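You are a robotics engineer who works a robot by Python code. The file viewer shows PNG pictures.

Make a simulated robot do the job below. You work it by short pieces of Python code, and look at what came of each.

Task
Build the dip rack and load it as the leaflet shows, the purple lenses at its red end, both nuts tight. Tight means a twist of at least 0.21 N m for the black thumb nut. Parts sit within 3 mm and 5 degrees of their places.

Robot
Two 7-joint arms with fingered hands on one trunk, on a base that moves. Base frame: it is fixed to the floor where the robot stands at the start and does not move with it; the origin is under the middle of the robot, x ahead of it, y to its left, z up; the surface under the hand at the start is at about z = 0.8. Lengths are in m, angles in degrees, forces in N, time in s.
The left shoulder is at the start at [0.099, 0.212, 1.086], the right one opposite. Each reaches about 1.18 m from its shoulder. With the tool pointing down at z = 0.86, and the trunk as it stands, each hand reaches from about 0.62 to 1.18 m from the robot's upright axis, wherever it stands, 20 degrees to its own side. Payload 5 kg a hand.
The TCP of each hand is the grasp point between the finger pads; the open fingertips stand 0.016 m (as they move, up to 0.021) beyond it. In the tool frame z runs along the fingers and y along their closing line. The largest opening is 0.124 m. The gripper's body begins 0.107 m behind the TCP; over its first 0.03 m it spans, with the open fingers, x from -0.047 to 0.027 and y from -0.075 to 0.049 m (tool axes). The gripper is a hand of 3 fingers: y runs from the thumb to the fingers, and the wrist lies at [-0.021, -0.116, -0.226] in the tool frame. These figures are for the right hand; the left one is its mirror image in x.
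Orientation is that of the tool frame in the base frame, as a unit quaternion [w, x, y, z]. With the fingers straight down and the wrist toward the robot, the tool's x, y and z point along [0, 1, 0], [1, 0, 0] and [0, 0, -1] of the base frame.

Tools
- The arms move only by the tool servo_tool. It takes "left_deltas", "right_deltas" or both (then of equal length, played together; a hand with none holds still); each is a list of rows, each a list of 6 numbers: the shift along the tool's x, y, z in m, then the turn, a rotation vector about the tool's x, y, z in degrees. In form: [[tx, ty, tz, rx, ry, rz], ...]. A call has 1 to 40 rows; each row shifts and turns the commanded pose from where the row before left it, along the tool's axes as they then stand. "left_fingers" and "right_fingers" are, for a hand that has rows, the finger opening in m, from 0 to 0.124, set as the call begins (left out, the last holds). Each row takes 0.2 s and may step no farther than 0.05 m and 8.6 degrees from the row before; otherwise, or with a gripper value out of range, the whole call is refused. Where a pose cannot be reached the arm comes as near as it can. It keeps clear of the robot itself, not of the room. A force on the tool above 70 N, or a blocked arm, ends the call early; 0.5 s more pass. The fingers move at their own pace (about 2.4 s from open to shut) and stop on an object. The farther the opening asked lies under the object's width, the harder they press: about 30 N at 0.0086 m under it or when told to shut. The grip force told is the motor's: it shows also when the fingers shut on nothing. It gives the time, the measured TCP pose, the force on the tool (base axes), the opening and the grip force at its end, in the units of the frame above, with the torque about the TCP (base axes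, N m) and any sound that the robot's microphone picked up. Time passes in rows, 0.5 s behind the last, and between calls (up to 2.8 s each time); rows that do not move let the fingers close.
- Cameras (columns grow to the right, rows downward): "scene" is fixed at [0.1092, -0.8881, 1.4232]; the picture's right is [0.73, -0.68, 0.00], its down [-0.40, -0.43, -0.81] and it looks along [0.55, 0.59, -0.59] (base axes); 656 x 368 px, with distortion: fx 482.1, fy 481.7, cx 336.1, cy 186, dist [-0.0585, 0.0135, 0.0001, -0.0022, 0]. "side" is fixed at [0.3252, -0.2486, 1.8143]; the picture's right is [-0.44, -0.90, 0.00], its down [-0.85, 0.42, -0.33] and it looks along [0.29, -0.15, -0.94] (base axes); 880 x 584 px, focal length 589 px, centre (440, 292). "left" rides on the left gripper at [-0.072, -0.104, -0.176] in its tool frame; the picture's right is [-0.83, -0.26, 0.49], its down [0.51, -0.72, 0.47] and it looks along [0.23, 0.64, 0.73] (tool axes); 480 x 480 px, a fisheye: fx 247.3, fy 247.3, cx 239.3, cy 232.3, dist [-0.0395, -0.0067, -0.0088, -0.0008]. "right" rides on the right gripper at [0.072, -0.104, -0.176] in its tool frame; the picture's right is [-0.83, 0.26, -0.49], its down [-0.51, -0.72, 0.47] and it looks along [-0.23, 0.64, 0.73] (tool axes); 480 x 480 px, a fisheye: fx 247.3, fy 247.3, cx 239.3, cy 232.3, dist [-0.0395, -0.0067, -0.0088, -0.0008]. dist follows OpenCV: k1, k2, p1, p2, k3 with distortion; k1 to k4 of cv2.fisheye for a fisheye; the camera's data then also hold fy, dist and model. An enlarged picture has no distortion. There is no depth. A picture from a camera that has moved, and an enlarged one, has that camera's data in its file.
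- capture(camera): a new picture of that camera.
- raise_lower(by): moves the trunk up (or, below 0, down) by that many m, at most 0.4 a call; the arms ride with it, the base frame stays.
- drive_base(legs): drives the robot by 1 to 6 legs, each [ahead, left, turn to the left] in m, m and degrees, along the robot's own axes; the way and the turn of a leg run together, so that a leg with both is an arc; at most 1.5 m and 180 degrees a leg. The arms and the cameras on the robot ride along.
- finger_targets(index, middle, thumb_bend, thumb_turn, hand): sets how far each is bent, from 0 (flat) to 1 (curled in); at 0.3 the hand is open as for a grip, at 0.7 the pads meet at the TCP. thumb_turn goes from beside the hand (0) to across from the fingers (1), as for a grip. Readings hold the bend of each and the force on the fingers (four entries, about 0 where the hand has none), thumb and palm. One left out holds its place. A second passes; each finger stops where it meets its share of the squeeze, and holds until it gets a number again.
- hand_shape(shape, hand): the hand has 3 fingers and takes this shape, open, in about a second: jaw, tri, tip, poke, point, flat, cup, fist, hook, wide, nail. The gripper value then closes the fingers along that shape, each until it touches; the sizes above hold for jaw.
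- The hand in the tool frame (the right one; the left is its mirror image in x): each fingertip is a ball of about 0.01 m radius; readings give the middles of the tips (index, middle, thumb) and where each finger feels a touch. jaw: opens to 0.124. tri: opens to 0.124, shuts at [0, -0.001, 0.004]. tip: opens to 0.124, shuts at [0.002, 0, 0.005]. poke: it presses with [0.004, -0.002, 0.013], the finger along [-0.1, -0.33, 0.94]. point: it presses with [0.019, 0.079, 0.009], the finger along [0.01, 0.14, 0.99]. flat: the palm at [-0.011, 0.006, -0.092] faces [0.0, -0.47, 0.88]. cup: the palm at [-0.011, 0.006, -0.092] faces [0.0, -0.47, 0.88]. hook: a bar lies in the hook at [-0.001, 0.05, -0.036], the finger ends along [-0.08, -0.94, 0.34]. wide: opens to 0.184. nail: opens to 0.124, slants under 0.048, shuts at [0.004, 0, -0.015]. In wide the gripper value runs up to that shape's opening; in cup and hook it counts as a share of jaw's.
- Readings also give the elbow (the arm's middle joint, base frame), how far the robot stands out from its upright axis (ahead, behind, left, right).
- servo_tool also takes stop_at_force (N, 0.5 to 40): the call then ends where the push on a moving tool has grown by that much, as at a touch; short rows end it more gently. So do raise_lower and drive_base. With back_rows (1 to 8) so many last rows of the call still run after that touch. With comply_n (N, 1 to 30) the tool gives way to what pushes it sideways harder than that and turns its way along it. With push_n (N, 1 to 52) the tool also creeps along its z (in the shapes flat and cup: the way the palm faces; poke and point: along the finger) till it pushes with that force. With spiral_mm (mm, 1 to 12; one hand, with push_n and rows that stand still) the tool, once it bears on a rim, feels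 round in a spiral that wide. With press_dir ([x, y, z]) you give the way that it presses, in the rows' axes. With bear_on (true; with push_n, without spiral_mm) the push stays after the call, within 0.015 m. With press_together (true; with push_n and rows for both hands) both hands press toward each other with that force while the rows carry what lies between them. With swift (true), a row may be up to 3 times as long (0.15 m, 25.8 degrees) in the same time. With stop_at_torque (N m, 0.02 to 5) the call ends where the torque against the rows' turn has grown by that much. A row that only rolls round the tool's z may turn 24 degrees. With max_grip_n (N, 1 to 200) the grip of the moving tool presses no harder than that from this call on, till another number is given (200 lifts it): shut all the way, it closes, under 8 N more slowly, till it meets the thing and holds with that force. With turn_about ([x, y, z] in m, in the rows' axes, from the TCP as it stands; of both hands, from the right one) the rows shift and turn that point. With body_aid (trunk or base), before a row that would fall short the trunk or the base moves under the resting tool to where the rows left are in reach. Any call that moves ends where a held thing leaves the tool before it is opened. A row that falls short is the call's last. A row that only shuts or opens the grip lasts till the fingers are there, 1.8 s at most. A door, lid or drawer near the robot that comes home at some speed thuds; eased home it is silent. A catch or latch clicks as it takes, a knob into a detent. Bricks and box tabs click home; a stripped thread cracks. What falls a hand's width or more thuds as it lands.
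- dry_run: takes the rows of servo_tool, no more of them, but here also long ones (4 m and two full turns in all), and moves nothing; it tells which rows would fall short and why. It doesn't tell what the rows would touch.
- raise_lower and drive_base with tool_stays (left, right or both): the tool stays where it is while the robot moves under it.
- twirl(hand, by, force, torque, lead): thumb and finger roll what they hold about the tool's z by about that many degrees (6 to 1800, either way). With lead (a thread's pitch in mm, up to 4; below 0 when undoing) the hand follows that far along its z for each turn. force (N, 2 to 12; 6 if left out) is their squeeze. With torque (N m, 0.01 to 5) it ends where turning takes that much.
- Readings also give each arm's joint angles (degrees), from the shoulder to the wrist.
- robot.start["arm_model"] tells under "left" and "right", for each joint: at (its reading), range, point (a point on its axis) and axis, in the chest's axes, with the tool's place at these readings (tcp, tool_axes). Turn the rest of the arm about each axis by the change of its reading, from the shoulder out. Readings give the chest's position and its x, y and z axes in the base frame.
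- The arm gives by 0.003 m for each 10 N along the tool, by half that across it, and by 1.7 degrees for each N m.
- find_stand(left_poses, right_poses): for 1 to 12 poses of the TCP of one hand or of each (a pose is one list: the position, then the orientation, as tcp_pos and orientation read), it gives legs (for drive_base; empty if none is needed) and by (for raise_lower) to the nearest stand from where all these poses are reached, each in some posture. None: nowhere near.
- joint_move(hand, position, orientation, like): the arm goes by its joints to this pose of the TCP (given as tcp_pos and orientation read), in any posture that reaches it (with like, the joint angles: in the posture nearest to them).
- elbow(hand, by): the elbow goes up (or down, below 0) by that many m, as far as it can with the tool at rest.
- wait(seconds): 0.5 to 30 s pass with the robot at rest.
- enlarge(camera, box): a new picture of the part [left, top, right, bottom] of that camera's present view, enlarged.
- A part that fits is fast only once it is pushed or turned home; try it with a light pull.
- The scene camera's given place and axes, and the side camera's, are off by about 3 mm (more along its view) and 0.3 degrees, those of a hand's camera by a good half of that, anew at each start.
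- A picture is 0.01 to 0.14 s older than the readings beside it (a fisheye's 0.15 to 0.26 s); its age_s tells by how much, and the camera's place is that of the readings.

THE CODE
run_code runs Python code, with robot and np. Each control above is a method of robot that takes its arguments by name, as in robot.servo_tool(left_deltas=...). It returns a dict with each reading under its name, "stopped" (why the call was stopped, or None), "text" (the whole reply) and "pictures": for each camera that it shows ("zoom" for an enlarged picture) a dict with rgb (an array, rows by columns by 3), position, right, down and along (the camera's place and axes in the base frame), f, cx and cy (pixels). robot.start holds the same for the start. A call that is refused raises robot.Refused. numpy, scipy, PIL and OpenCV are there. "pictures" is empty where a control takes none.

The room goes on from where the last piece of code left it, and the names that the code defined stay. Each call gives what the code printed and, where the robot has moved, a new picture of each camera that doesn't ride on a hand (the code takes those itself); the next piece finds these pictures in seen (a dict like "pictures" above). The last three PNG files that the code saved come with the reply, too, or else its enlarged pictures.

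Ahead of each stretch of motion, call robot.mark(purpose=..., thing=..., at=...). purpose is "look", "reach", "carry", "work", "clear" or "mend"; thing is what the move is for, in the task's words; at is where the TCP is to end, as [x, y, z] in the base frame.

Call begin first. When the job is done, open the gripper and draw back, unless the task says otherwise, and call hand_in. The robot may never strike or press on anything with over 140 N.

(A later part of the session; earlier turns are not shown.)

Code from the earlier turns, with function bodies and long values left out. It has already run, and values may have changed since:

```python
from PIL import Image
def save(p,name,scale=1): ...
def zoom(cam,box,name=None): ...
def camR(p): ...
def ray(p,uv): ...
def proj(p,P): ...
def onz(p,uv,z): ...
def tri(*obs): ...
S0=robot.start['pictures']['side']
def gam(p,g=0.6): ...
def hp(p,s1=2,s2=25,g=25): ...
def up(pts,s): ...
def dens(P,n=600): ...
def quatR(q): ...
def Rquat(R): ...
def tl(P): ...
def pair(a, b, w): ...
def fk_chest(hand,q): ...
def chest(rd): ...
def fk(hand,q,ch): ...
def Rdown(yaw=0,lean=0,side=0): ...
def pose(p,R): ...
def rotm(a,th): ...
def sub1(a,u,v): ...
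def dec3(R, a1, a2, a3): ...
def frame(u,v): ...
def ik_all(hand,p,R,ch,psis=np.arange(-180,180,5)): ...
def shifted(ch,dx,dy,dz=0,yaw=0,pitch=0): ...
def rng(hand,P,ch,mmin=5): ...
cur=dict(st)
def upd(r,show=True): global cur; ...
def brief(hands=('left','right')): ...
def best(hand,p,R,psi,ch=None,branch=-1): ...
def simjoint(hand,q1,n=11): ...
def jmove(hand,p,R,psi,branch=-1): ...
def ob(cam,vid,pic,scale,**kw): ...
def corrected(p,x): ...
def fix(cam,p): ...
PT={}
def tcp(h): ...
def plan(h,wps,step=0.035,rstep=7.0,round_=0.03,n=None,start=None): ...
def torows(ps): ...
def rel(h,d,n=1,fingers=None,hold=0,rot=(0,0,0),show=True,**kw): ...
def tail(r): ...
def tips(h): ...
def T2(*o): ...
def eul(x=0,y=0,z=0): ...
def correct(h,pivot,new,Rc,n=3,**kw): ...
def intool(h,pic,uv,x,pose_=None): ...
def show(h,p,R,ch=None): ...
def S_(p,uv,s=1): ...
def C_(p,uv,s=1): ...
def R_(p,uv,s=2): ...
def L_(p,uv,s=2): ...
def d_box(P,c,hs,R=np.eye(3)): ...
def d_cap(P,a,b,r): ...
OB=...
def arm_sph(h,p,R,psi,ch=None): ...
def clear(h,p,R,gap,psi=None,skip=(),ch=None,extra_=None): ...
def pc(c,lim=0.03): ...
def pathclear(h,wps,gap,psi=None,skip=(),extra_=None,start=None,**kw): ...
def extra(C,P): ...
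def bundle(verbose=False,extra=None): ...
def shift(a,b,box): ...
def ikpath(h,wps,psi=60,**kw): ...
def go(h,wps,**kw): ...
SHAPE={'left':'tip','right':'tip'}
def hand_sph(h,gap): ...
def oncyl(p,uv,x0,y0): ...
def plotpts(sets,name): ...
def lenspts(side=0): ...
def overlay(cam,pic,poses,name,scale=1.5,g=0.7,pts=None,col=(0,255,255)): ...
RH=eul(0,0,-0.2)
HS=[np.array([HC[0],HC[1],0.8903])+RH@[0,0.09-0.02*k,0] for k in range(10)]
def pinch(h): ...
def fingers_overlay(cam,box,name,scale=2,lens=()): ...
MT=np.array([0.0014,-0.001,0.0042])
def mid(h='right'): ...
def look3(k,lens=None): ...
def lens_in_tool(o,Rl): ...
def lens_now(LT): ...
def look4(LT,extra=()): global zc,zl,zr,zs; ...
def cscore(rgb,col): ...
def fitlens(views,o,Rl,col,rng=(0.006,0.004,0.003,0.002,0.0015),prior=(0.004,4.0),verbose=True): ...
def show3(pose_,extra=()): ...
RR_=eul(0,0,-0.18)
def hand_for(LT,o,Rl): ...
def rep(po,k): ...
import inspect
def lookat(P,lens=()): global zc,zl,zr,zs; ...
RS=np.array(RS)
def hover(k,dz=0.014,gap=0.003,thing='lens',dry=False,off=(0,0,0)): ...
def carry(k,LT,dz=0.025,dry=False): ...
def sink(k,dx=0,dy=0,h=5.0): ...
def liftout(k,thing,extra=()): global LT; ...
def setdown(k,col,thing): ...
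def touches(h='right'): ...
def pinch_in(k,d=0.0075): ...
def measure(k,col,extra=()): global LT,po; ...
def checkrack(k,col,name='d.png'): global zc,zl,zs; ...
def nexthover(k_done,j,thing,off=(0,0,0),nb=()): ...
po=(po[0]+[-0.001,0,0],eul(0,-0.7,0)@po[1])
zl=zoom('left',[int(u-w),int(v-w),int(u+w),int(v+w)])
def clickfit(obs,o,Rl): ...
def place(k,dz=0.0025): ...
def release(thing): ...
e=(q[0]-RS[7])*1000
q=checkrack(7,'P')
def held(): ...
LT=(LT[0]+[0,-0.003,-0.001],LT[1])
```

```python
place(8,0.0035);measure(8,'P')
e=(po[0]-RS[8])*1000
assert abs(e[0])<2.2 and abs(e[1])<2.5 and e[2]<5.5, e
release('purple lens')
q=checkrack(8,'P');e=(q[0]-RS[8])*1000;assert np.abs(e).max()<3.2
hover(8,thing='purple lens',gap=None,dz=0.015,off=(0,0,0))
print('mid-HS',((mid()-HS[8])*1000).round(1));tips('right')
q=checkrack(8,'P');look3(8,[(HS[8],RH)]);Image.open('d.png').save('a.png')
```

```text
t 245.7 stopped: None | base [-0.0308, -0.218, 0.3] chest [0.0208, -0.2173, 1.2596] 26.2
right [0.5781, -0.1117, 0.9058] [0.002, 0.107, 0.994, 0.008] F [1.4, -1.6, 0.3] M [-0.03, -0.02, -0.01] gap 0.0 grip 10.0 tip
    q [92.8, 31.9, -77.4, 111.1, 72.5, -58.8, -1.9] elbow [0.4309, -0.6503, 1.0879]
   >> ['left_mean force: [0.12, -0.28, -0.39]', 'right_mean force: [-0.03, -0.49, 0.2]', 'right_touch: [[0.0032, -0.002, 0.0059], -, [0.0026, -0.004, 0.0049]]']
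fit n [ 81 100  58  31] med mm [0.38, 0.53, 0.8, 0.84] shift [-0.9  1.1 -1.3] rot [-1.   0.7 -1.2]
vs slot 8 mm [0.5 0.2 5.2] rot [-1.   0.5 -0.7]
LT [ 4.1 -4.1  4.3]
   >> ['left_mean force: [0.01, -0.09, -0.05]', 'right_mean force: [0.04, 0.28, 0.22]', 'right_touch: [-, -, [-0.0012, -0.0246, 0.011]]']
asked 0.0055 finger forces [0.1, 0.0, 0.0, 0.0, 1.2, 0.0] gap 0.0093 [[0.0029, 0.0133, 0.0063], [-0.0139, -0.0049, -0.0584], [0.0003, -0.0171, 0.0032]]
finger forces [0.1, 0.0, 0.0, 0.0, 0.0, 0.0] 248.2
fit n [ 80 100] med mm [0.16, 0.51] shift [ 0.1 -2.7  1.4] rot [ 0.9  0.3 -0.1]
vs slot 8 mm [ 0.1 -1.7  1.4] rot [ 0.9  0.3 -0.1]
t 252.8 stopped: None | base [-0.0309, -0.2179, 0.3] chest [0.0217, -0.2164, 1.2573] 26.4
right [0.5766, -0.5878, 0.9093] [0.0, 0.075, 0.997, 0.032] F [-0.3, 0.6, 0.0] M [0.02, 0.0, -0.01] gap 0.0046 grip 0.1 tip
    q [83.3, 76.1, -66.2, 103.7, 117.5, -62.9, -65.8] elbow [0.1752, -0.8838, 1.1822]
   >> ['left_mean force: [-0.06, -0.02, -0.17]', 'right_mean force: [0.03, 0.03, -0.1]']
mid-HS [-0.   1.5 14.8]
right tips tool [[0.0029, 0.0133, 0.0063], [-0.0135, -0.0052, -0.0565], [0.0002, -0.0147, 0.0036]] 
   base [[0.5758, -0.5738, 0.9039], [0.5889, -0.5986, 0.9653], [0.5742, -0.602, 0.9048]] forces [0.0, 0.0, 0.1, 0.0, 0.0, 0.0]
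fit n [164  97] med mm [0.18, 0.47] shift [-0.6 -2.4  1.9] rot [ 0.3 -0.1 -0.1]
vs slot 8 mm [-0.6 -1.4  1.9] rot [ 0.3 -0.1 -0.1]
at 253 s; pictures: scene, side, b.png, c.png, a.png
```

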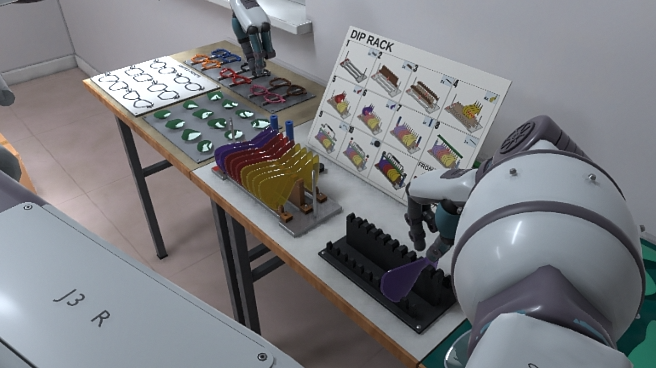

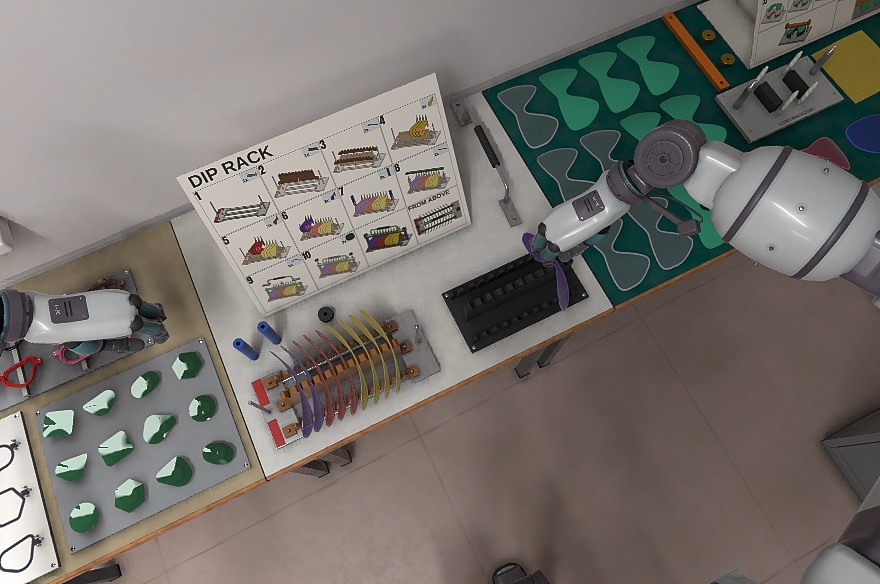

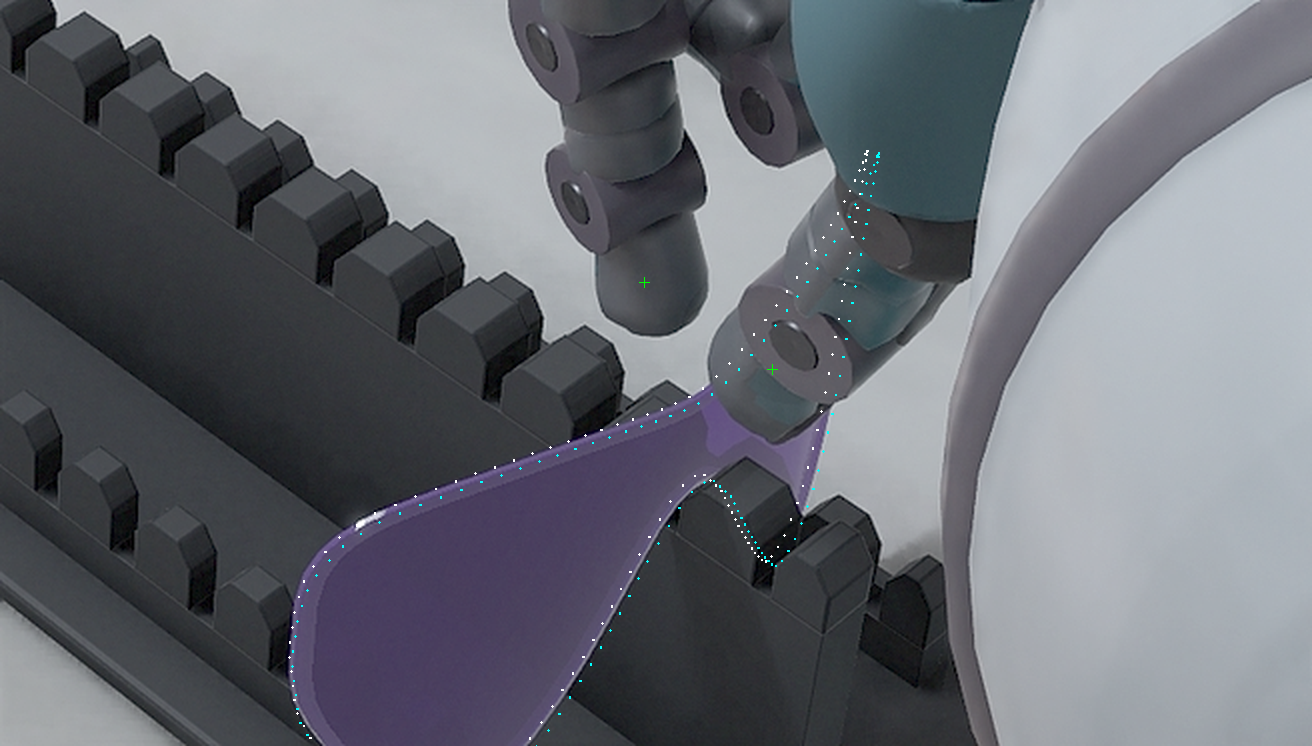

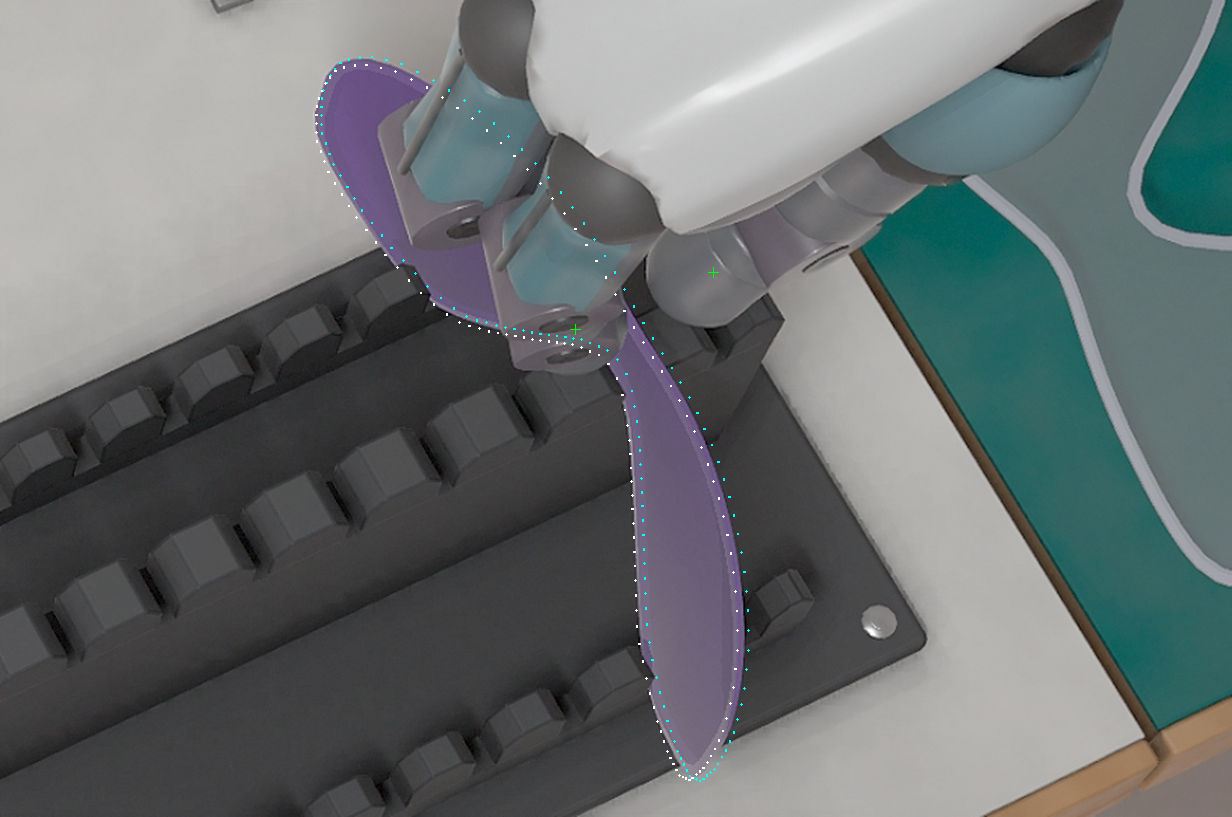

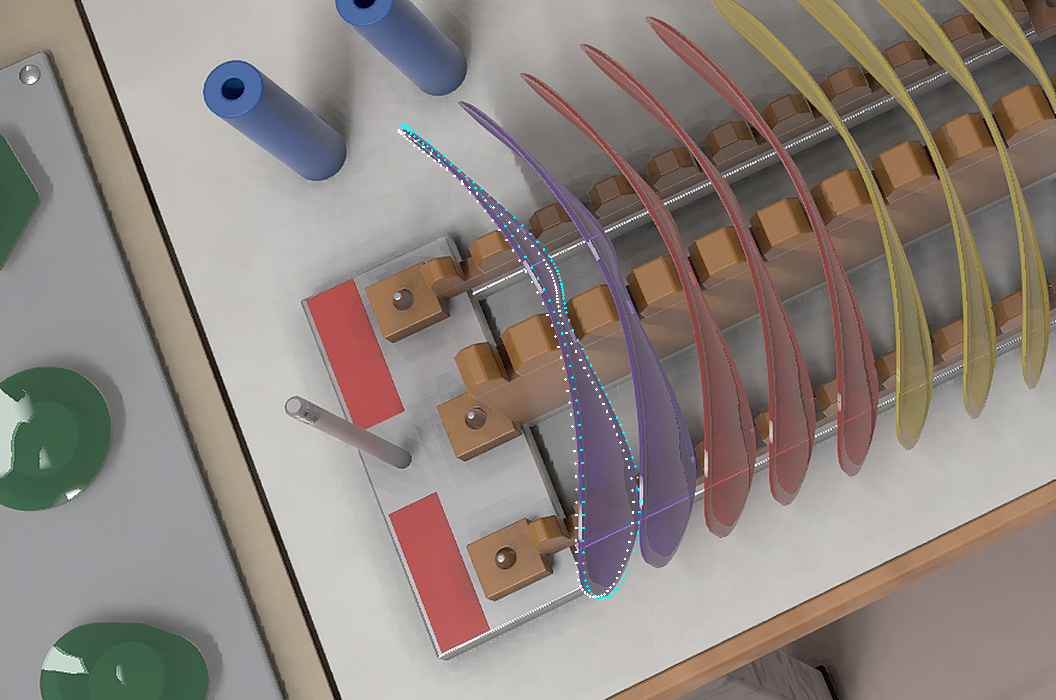

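```python
sink(8,0.0003,-0.0015,h=2.0)
assert (mid()-HS[8])[2]<0.0045
liftout(9,'purple lens');held()
print(carry(9,LT,dry=True))
carry(9,LT);held();tips('right')
measure(9,'P')
```

```text
t 254.2 stopped: None | base [-0.0308, -0.218, 0.3] chest [0.0221, -0.2164, 1.2573] 26.4
right [0.578, -0.5875, 0.8962] [0.0, 0.076, 0.997, 0.031] F [0.1, 0.0, -0.2] M [-0.02, 0.01, -0.04] gap 0.0046 grip 0.1 tip
    q [82.3, 75.7, -66.3, 103.1, 117.2, -62.2, -66.6] elbow [0.173, -0.8848, 1.177]
mid-HS [1.4 1.8 1.7] [0.0, 0.0, 0.0, 0.0, 0.0, 0.0]
t 256.2 stopped: None | base [-0.0309, -0.2179, 0.3] chest [0.0218, -0.2163, 1.2573] 26.4
right [0.5778, -0.5878, 0.9238] [0.001, 0.076, 0.997, 0.031] F [-0.6, 0.1, -0.9] M [0.0, 0.02, 0.0] gap 0.0 grip 10.0 tip
    q [83.5, 76.3, -64.8, 104.2, 117.5, -64.2, -64.7] elbow [0.1714, -0.8859, 1.1847]
   >> ['right_touch: [[0.0026, -0.0032, 0.0042], -, [0.0014, -0.0052, 0.0042]]']
right tips tool [[0.0042, 0.0042, 0.005], [-0.0128, -0.003, -0.0711], [-0.0005, -0.0113, 0.0033]] 
   base [[0.5743, -0.5827, 0.9191], [0.5895, -0.5971, 0.9945], [0.5766, -0.5988, 0.9198]] forces [11.4, 0.0, 0.0, 0.0, 11.3, 0.0]
26 every row is in reach
right fingertips at the last pose, as now bent (base frame): [[0.573, -0.091, 0.922], [0.587, -0.106, 0.998], [0.574, -0.108, 0.922]]
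every row is in reach
right fingertips at the last pose, as now bent (base frame): [[0.573, -0.091, 0.922], [0.587, -0.106, 0.998], [0.574, -0.108, 0.922]]
t 261.5 stopped: None | base [-0.0308, -0.2179, 0.3] chest [0.0216, -0.2166, 1.2608] 26.2
right [0.5762, -0.097, 0.9282] [0.003, 0.097, 0.995, 0.031] F [0.7, 0.0, 0.3] M [-0.04, 0.0, 0.0] gap 0.0 grip 9.7 tip
    q [94.0, 31.6, -77.0, 111.5, 74.5, -57.0, -2.4] elbow [0.4387, -0.6538, 1.0931]
   >> ['left_mean force: [-0.12, -0.39, 0.26]', 'right_mean force: [0.43, 0.38, -0.57]', 'right_touch: [[0.0032, -0.0021, 0.0054], -, [0.0016, -0.004, 0.004]]']
right tips tool [[0.0044, 0.005, 0.0051], [-0.0128, -0.003, -0.0711], [-0.0005, -0.0113, 0.0033]] 
   base [[0.5729, -0.0909, 0.9234], [0.5873, -0.1068, 0.999], [0.5746, -0.108, 0.9242]] forces [11.1, 0.1, 0.1, 0.0, 11.2, 0.0]
fit n [62 37 60 59] med mm [0.23, 0.16, 0.76, 0.36] shift [-2.2 -2.2  0.5] rot [0.3 0.8 2.7]
vs slot 9 mm [-0.7 -4.  26.5] rot [0.4 0.8 2.6]
LT [ 3.6 -3.1  5.3]
at 262 s; pictures: scene, side, a.png, b.png, c.png
```

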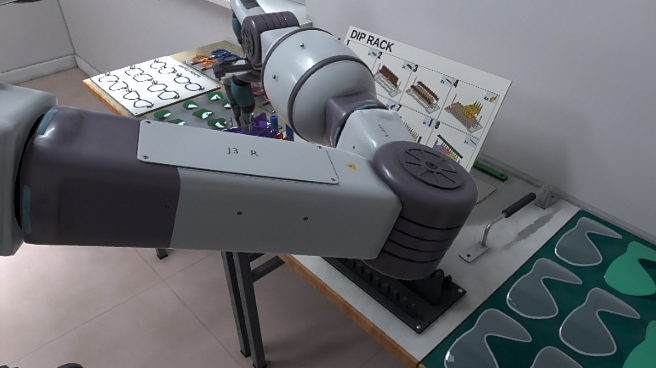

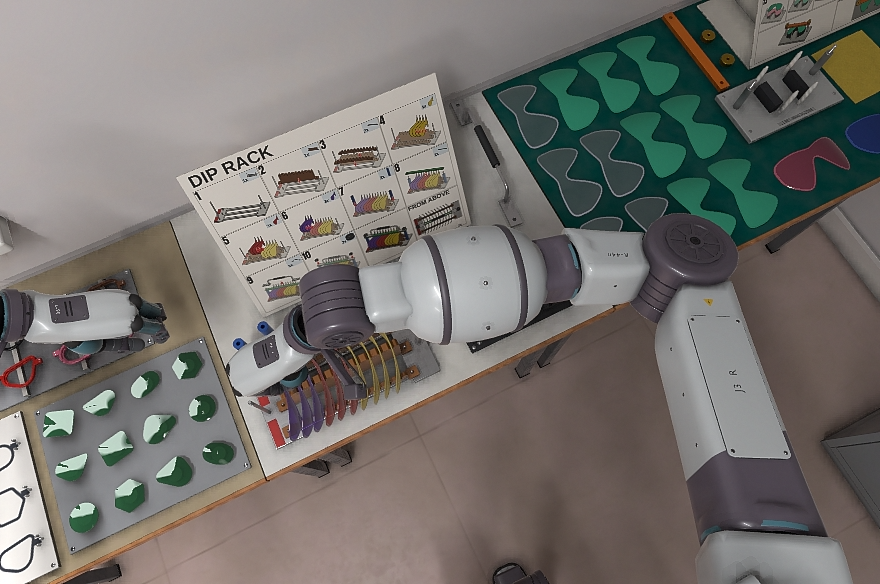

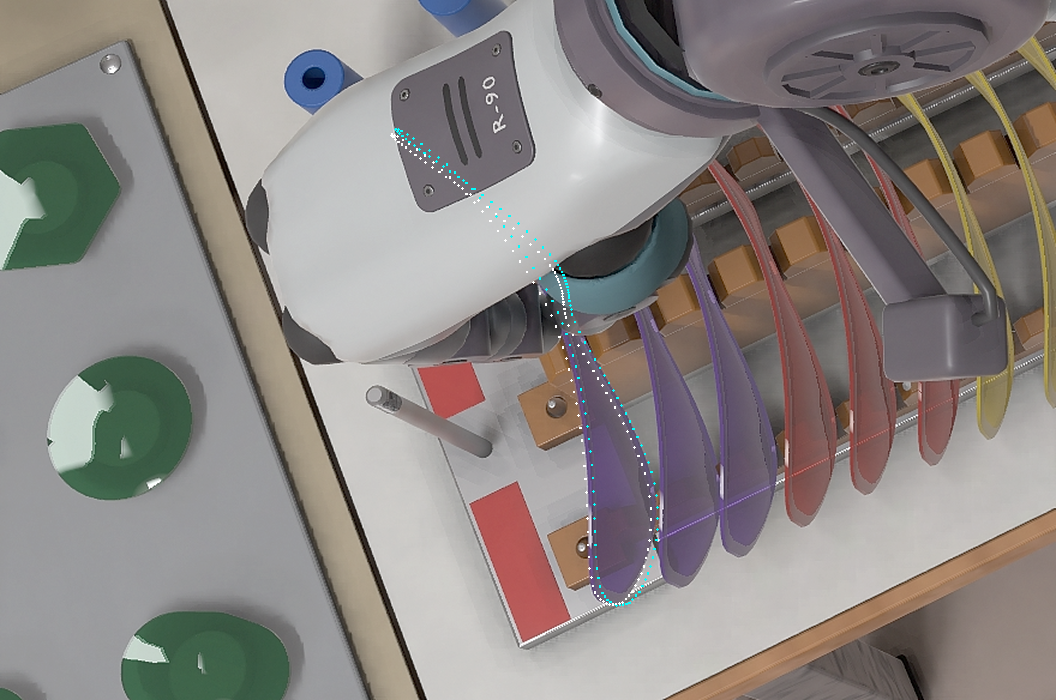

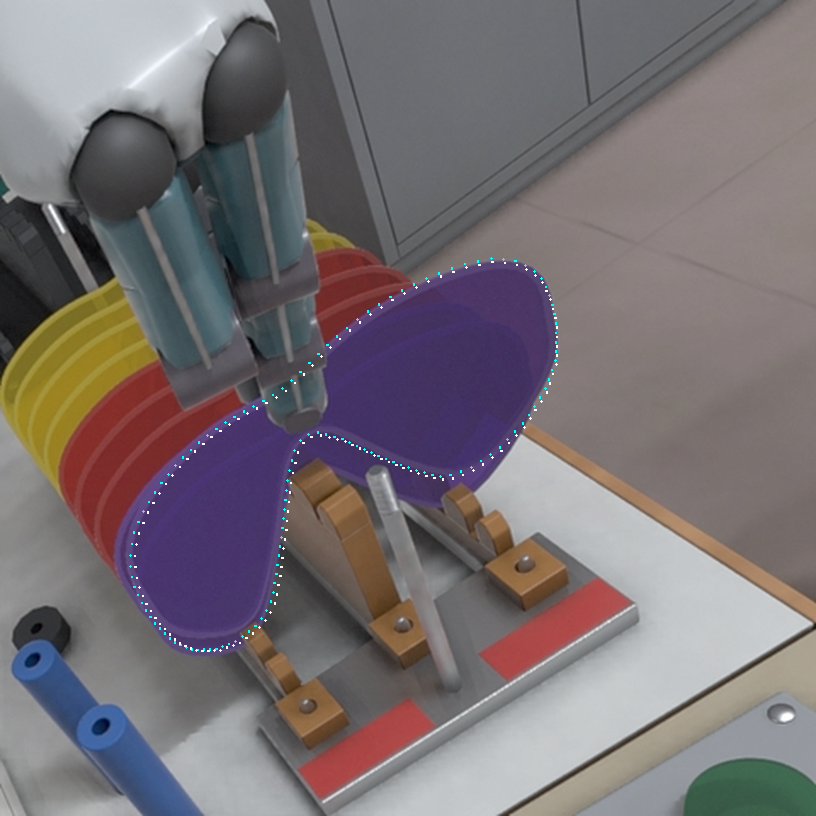

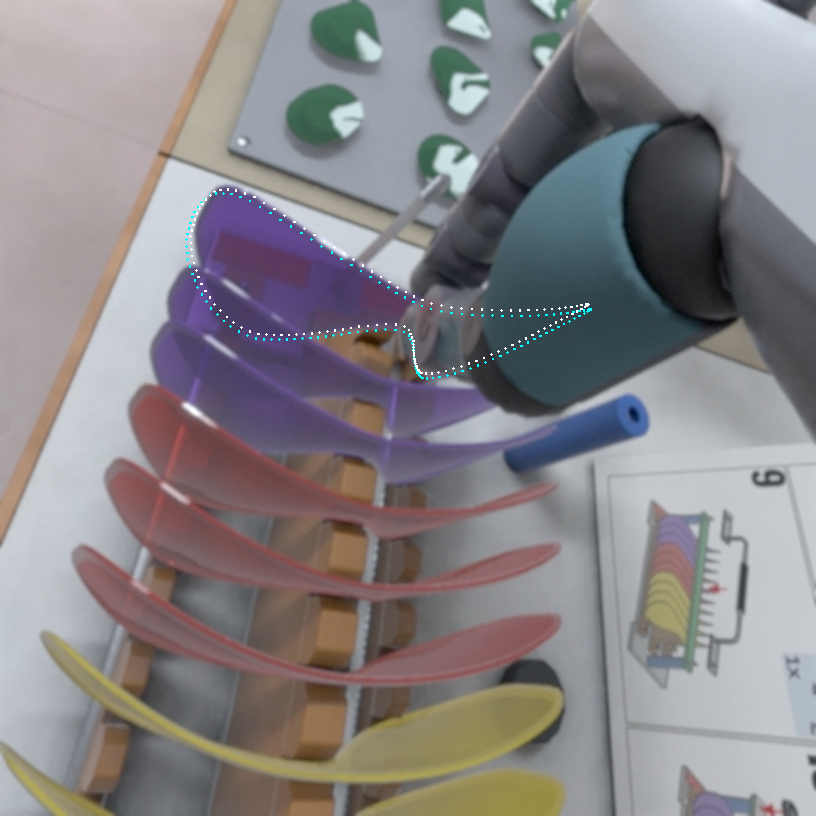

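```python
place(9,0.0035);measure(9,'P')
e=(po[0]-RS[9])*1000
assert abs(e[0])<2.2 and abs(e[1])<2.5 and e[2]<5.5, e
release('purple lens')
q=checkrack(9,'P','a.png');overlay('left',zl,[(RS[9],RR_)],'b.png',1.7)
```

```text
t 263.3 stopped: None | base [-0.0308, -0.218, 0.3] chest [0.0217, -0.2166, 1.2608] 26.2
right [0.5761, -0.0925, 0.9041] [0.012, 0.111, 0.993, 0.03] F [-0.5, -0.5, 0.1] M [-0.01, -0.01, 0.01] gap 0.0 grip 9.5 tip
    q [92.4, 30.9, -78.1, 111.4, 69.6, -56.0, 0.2] elbow [0.4348, -0.6426, 1.0833]
   >> ['left_mean force: [0.16, -0.34, 0.25]', 'right_mean force: [-0.03, -0.32, -0.08]', 'right_touch: [[0.0033, -0.0021, 0.0046], -, [0.0022, -0.0044, 0.0043]]']
fit n [72 89 52 38] med mm [0.57, 0.42, 0.29, 0.59] shift [-0.4 -0.8  1.9] rot [-0.7 -1.5 -2.1]
vs slot 9 mm [-1.1 -0.2  4.2] rot [-0.5 -1.7 -1.2]
LT [ 3.7 -3.8  3.4]
   >> ['left_mean force: [0.03, -0.06, -0.1]', 'right_mean force: [-0.12, 0.94, 0.56]', 'right_touch: [-, -, [-0.0012, -0.0257, 0.0085]]']
asked 0.0055 finger forces [0.0, 0.0, 0.1, 0.0, 2.4, 0.0] gap 0.0099 [[0.0029, 0.0126, 0.0067], [-0.0129, -0.0046, -0.057], [-0.0006, -0.0173, 0.0032]]
finger forces [0.1, 0.0, 0.0, 0.0, 0.0, 0.0] 266.0
fit n [ 72 104] med mm [0.2, 0.46] shift [ 0.3 -2.7  1.3] rot [1.1 0.1 0.2]
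vs slot 9 mm [ 0.3 -1.7  1.3] rot [1.1 0.1 0.2]
at 266 s; pictures: scene, side, c.png, a.png, b.png
```

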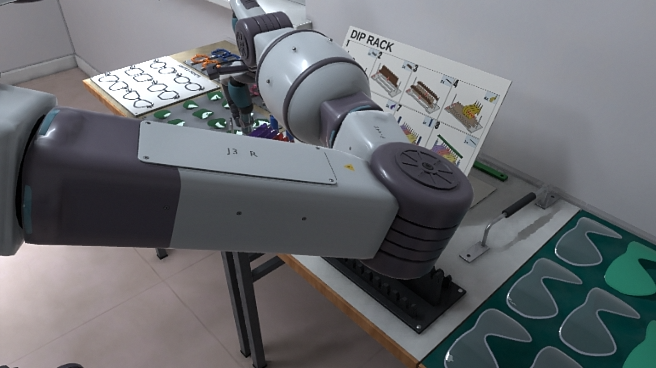

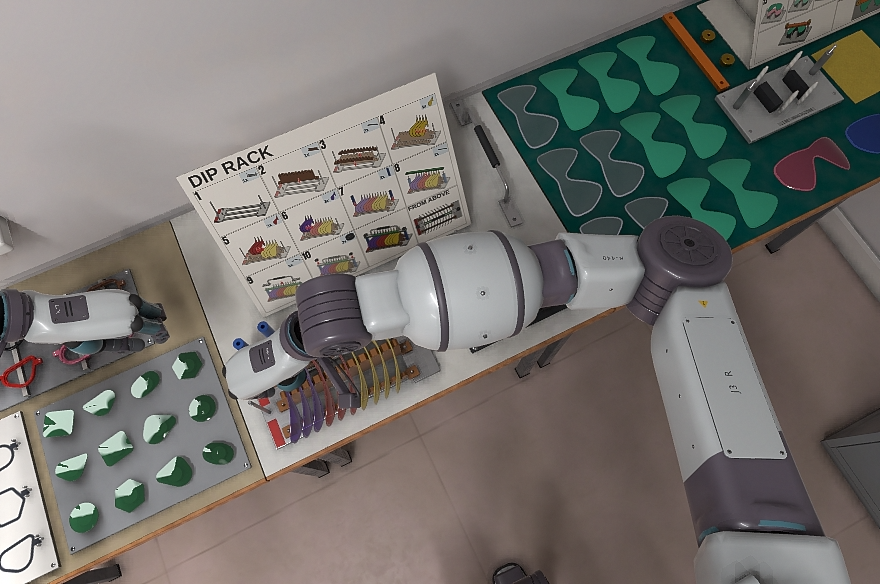

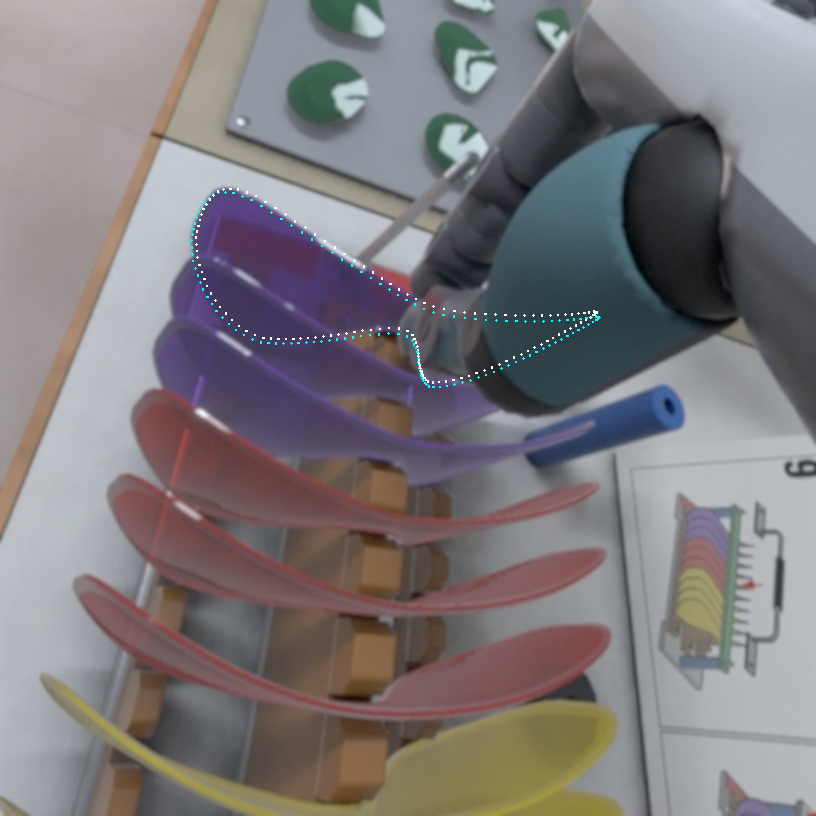

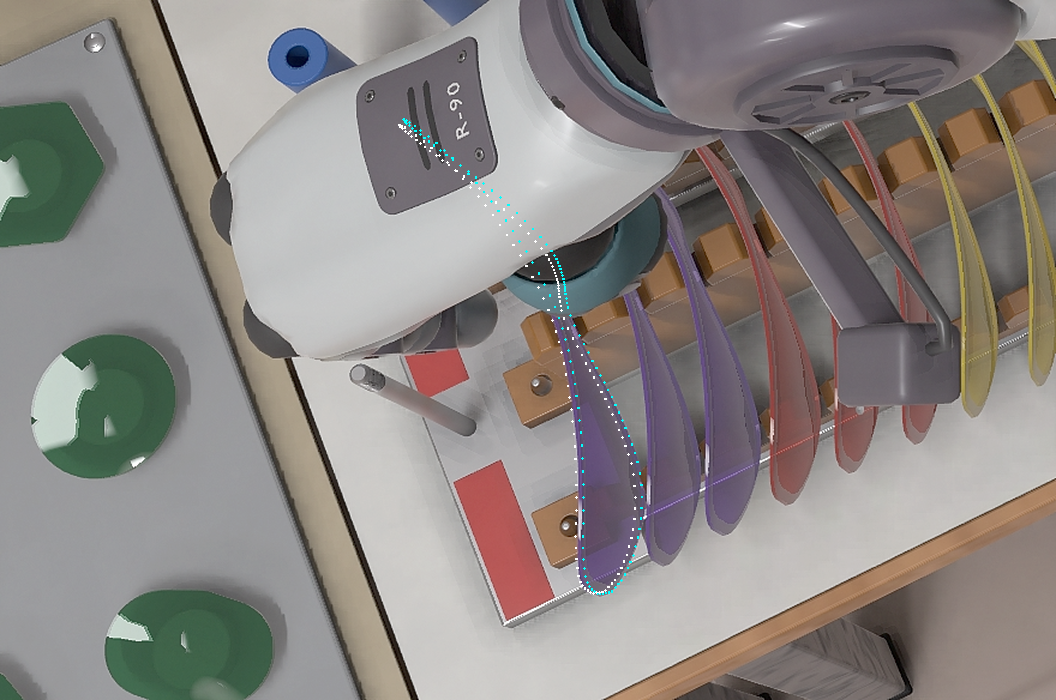

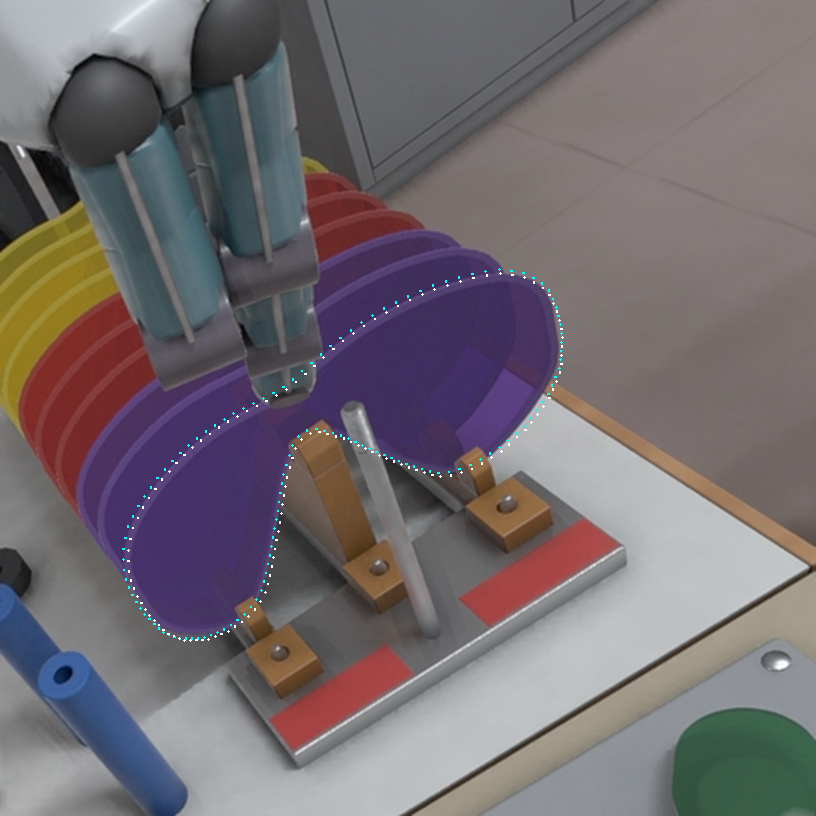

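```python
print({k:np.round(v,4).tolist() for k,v in PT.items() if k in('sp1','sp2','rodL','rodR','nut1','hdF','hdN')})
print(OB.keys(),SHAPE)
Lc=robot.capture(camera='left')['pictures']['left'];u,v=proj(Lc,[0.686,-0.075,0.85])[0]
zl=zoom('left',[int(u-50),int(v-50),int(u+50),int(v+50)]);overlay('left',zl,[],'a.png',2,pts=np.array([PT['sp1'],PT['sp2']]))
u,v=proj(S0,[0.686,-0.075,0.87])[0];zs=zoom('side',[int(u-40),int(v-30),int(u+40),int(v+30)]);overlay('side',zs,[],'b.png',1.3,pts=np.array([PT['sp1'],PT['sp2']]))
```

```text
{'hdF': [0.9896, -0.6119, 0.8045], 'hdN': [0.7107, -0.5914, 0.8044], 'nut1': [0.6918, -0.1966, 0.8151], 'rodL': [0.5732, -0.045, 0.9205], 'rodR': [0.5729, -0.3248, 0.9206], 'sp1': [0.6808, -0.0539, 0.8879], 'sp2': [0.6901, -0.0996, 0.8879]}
dict_keys(['leaflet', 'plate', 'wall', 'table', 'lenses', 'rods', 'tall', 'sp1', 'sp2', 'sill', 'handle']) {'left': 'tip', 'right': 'tip'}
at 266 s; pictures: a.png, b.png
```

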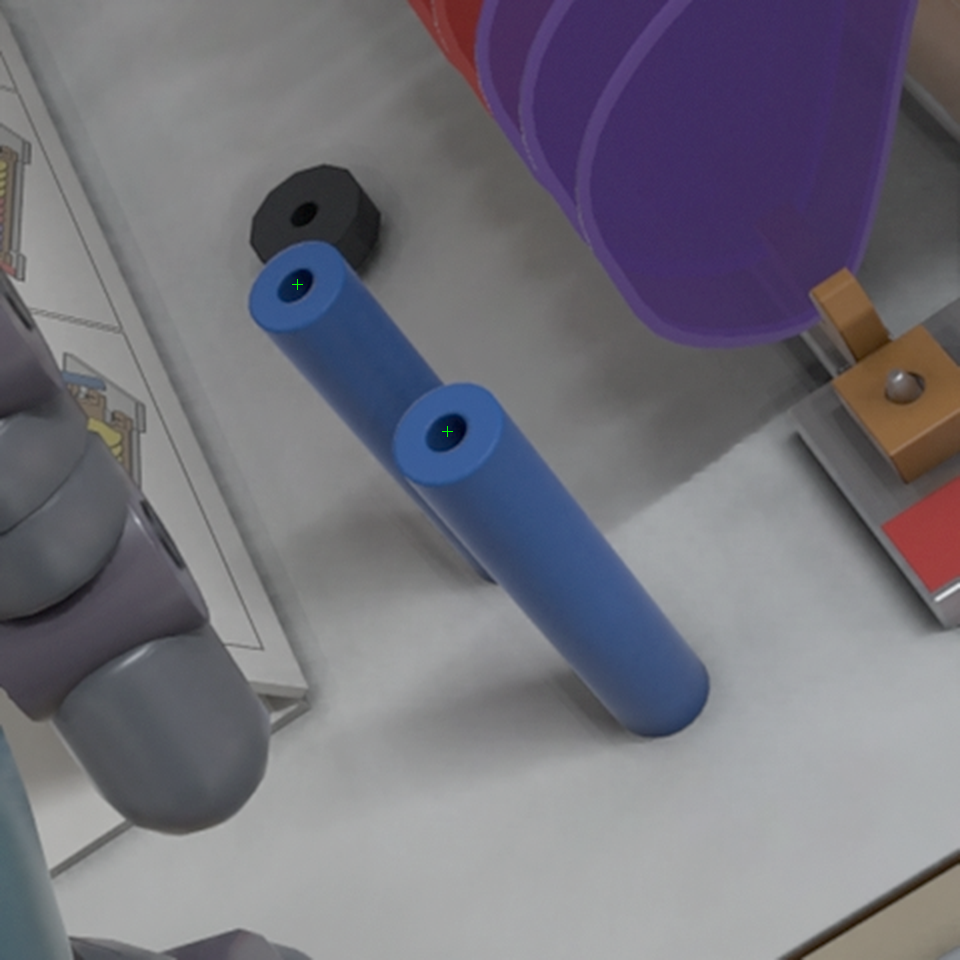

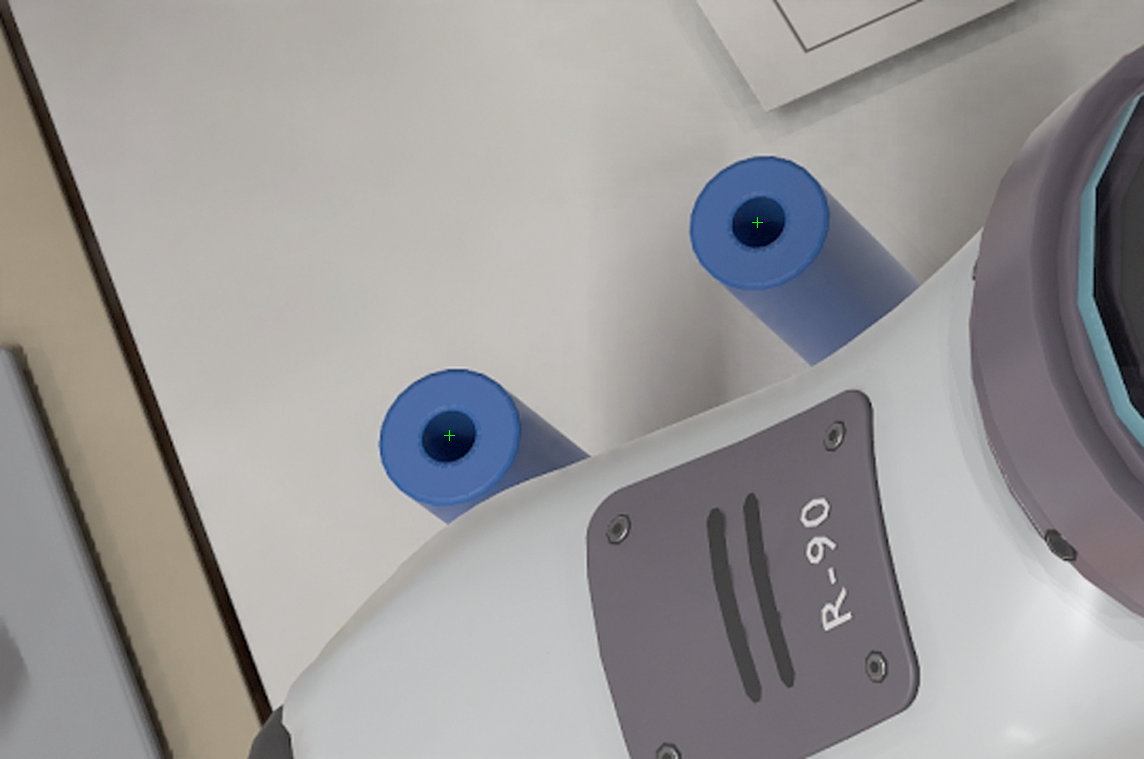

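```python
fp=fix('side',zs)
def w_(a,b,z): return np.linalg.norm(onz(fp,up(a,1.3),z)-onz(fp,up(b,1.3),z))*1000
print('outer',w_((690,222),(829,222),0.8879),'bore',w_((732,222),(785,222),0.8879))
u,v=proj(Lc,PT['rodL'])[0];z=zoom('left',[int(u-12),int(v-10),int(u+12),int(v+14)]);overlay('left',z,[],'a.png',2,pts=np.array([PT['rodL']]))
print('px/mm',z['f']*2/np.linalg.norm(PT['rodL']-z['position'])/1000)
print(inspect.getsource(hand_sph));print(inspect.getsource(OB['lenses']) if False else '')
def boxd(lo,hi):
    lo=np.array(lo);hi=np.array(hi)
    def f(P):
        q=np.maximum(lo-P,P-hi);return np.linalg.norm(np.maximum(q,0),axis=1)+np.minimum(q.max(1),0)
    return f
from scipy.spatial import cKDTree
LP=[]
for k in range(10):
    Lp=lenspts(0);LP.append(RS[k]+Lp@RR_.T)
    top=Lp[Lp[:,2]>-0.02]
    for dz in(0.006,0.012,0.018): LP.append(RS[k]+(top-[0,0,dz])@RR_.T)
KD=cKDTree(np.vstack(LP))
OB['lenses']=lambda P: KD.query(P)[0]-0.002
OB['holder']=boxd([0.52,-0.63,0.8],[0.63,-0.41,0.876])
def cyl(c,r,z0,z1):
    def f(P):
        q=np.c_[np.linalg.norm(P[:,:2]-np.array(c[:2]),axis=1)-r,np.maximum(z0-P[:,2],P[:,2]-z1)];return np.linalg.norm(np.maximum(q,0),axis=1)+np.minimum(q.max(1),0)
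    return f
OB['sp1']=cyl(PT['sp1'],0.009,0.8,0.888);OB['sp2']=cyl(PT['sp2'],0.009,0.8,0.888)
for yaw in(30,45,60,75):
    R=Rdown(yaw,3.5);p=np.array([*PT['sp2'][:2],0.879])-R@MT
    print(yaw,'pick',pc(clear('right',p,R,0.028,80,skip=('sp2',))),best('right',p,R,80)[1:3])
    p=np.array([*PT['rodR'][:2],0.889])-R@MT
    b=best('right',p,R,80);p2=p+[0,0,0.125];b2=best('right',p2,R,80)
    print(yaw,'place',pc(clear('right',p,R,0.028,80,skip=('rods',))),b and b[1:3],b2 and b2[2])
```

```text
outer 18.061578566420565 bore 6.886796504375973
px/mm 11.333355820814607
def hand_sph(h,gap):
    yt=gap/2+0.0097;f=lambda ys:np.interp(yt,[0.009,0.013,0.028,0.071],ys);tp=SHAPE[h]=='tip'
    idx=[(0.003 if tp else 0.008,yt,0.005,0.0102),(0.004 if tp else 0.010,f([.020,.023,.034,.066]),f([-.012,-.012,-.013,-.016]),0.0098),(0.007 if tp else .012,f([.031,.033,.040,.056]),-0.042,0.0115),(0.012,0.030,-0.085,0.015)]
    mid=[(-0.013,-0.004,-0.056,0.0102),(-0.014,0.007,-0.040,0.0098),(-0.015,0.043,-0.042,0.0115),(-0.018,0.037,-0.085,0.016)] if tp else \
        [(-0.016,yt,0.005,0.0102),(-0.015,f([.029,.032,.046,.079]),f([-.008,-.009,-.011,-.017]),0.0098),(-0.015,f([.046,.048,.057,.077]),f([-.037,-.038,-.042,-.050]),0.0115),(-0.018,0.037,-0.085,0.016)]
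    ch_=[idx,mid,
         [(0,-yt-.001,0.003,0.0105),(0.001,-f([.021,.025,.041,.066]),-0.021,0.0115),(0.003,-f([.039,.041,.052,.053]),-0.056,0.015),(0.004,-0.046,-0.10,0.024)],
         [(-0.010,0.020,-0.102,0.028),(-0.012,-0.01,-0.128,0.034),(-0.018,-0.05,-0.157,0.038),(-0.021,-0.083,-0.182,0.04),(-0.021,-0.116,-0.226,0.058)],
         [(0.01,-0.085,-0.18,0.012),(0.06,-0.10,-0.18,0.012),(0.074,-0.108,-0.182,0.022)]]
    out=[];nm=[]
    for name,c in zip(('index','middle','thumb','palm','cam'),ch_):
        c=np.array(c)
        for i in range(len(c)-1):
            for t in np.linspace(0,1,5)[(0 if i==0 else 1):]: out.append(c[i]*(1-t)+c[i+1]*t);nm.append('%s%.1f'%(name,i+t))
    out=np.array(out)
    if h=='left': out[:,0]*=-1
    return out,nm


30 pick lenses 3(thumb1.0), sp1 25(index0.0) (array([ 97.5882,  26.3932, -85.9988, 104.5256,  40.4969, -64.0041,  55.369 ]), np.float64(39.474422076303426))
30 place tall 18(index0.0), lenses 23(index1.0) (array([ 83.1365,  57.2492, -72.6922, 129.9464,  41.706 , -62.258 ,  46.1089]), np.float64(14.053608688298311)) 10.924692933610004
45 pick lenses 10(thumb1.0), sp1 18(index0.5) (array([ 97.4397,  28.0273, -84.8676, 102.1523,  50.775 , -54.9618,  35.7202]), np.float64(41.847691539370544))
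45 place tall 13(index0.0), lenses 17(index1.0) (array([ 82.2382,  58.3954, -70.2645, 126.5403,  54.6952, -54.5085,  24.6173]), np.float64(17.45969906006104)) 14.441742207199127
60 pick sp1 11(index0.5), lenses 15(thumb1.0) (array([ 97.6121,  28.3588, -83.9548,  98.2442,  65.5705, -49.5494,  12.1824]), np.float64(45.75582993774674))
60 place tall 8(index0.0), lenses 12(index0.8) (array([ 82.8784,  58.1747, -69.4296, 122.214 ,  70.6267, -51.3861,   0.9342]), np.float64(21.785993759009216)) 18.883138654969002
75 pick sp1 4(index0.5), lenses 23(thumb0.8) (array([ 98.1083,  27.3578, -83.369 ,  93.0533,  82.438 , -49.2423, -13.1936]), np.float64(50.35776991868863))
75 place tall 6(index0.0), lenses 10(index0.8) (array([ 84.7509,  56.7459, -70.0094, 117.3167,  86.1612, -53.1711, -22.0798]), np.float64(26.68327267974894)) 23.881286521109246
at 266 s; pictures: a.png
```

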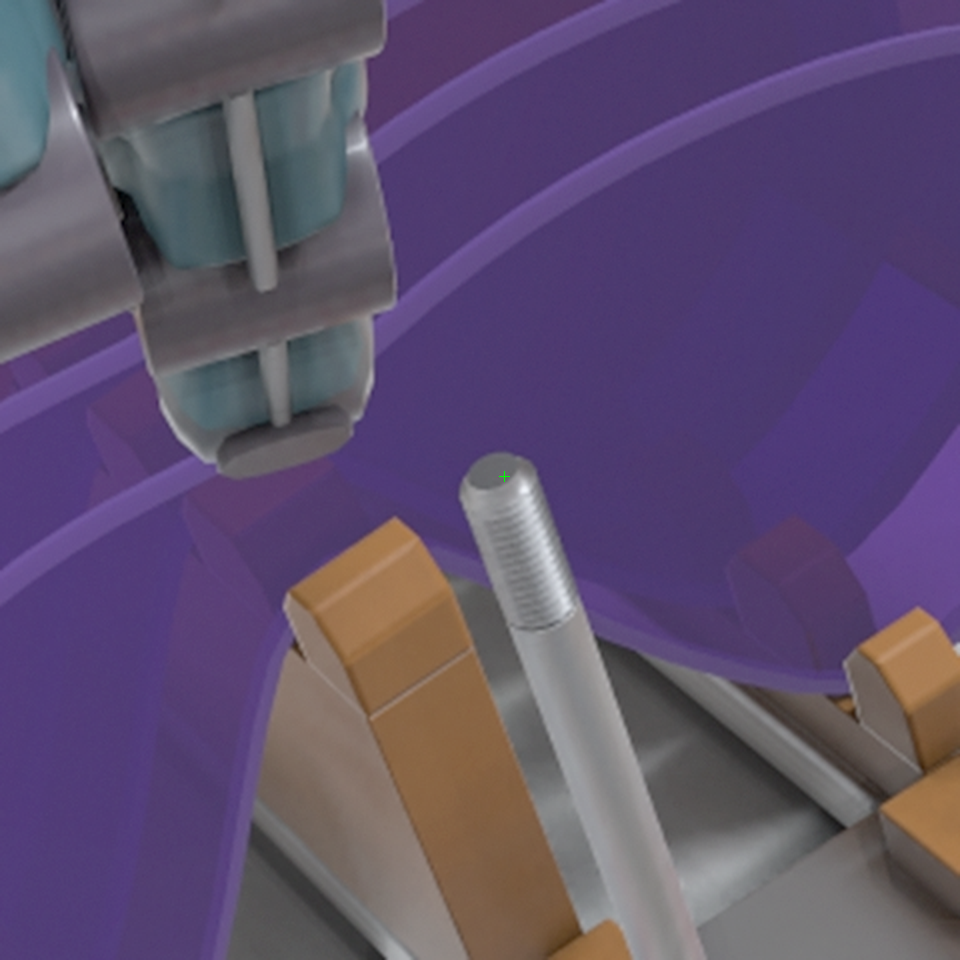

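```python
RSp=Rdown(52,3)
MS=np.array([0.0015,-0.0005,0.0042])
g=np.array([*PT['sp2'][:2],0.8795])-RSp@MS
p,R=tcp('right')
wp=[(p+[0.005,0,0.026],R),(g+[0,0,0.05],RSp),(g,RSp)]
pathclear('right',wp,0.028,80,round_=0.02)
go('right',wp,step=0.025,round_=0.02,dry=True)
```

```text
sp2 5(thumb0.0@17), rods 8(index0.2@0), lenses 11(thumb0.0@0), sp1 15(index0.5@18), tall 31(thumb0.0@0)
10 every row is in reach
right fingertips at the last pose, as now bent (base frame): [[0.697, -0.089, 0.878], [0.698, -0.115, 0.94], [0.681, -0.115, 0.878]]
at 266 s; pictures: scene, side
```

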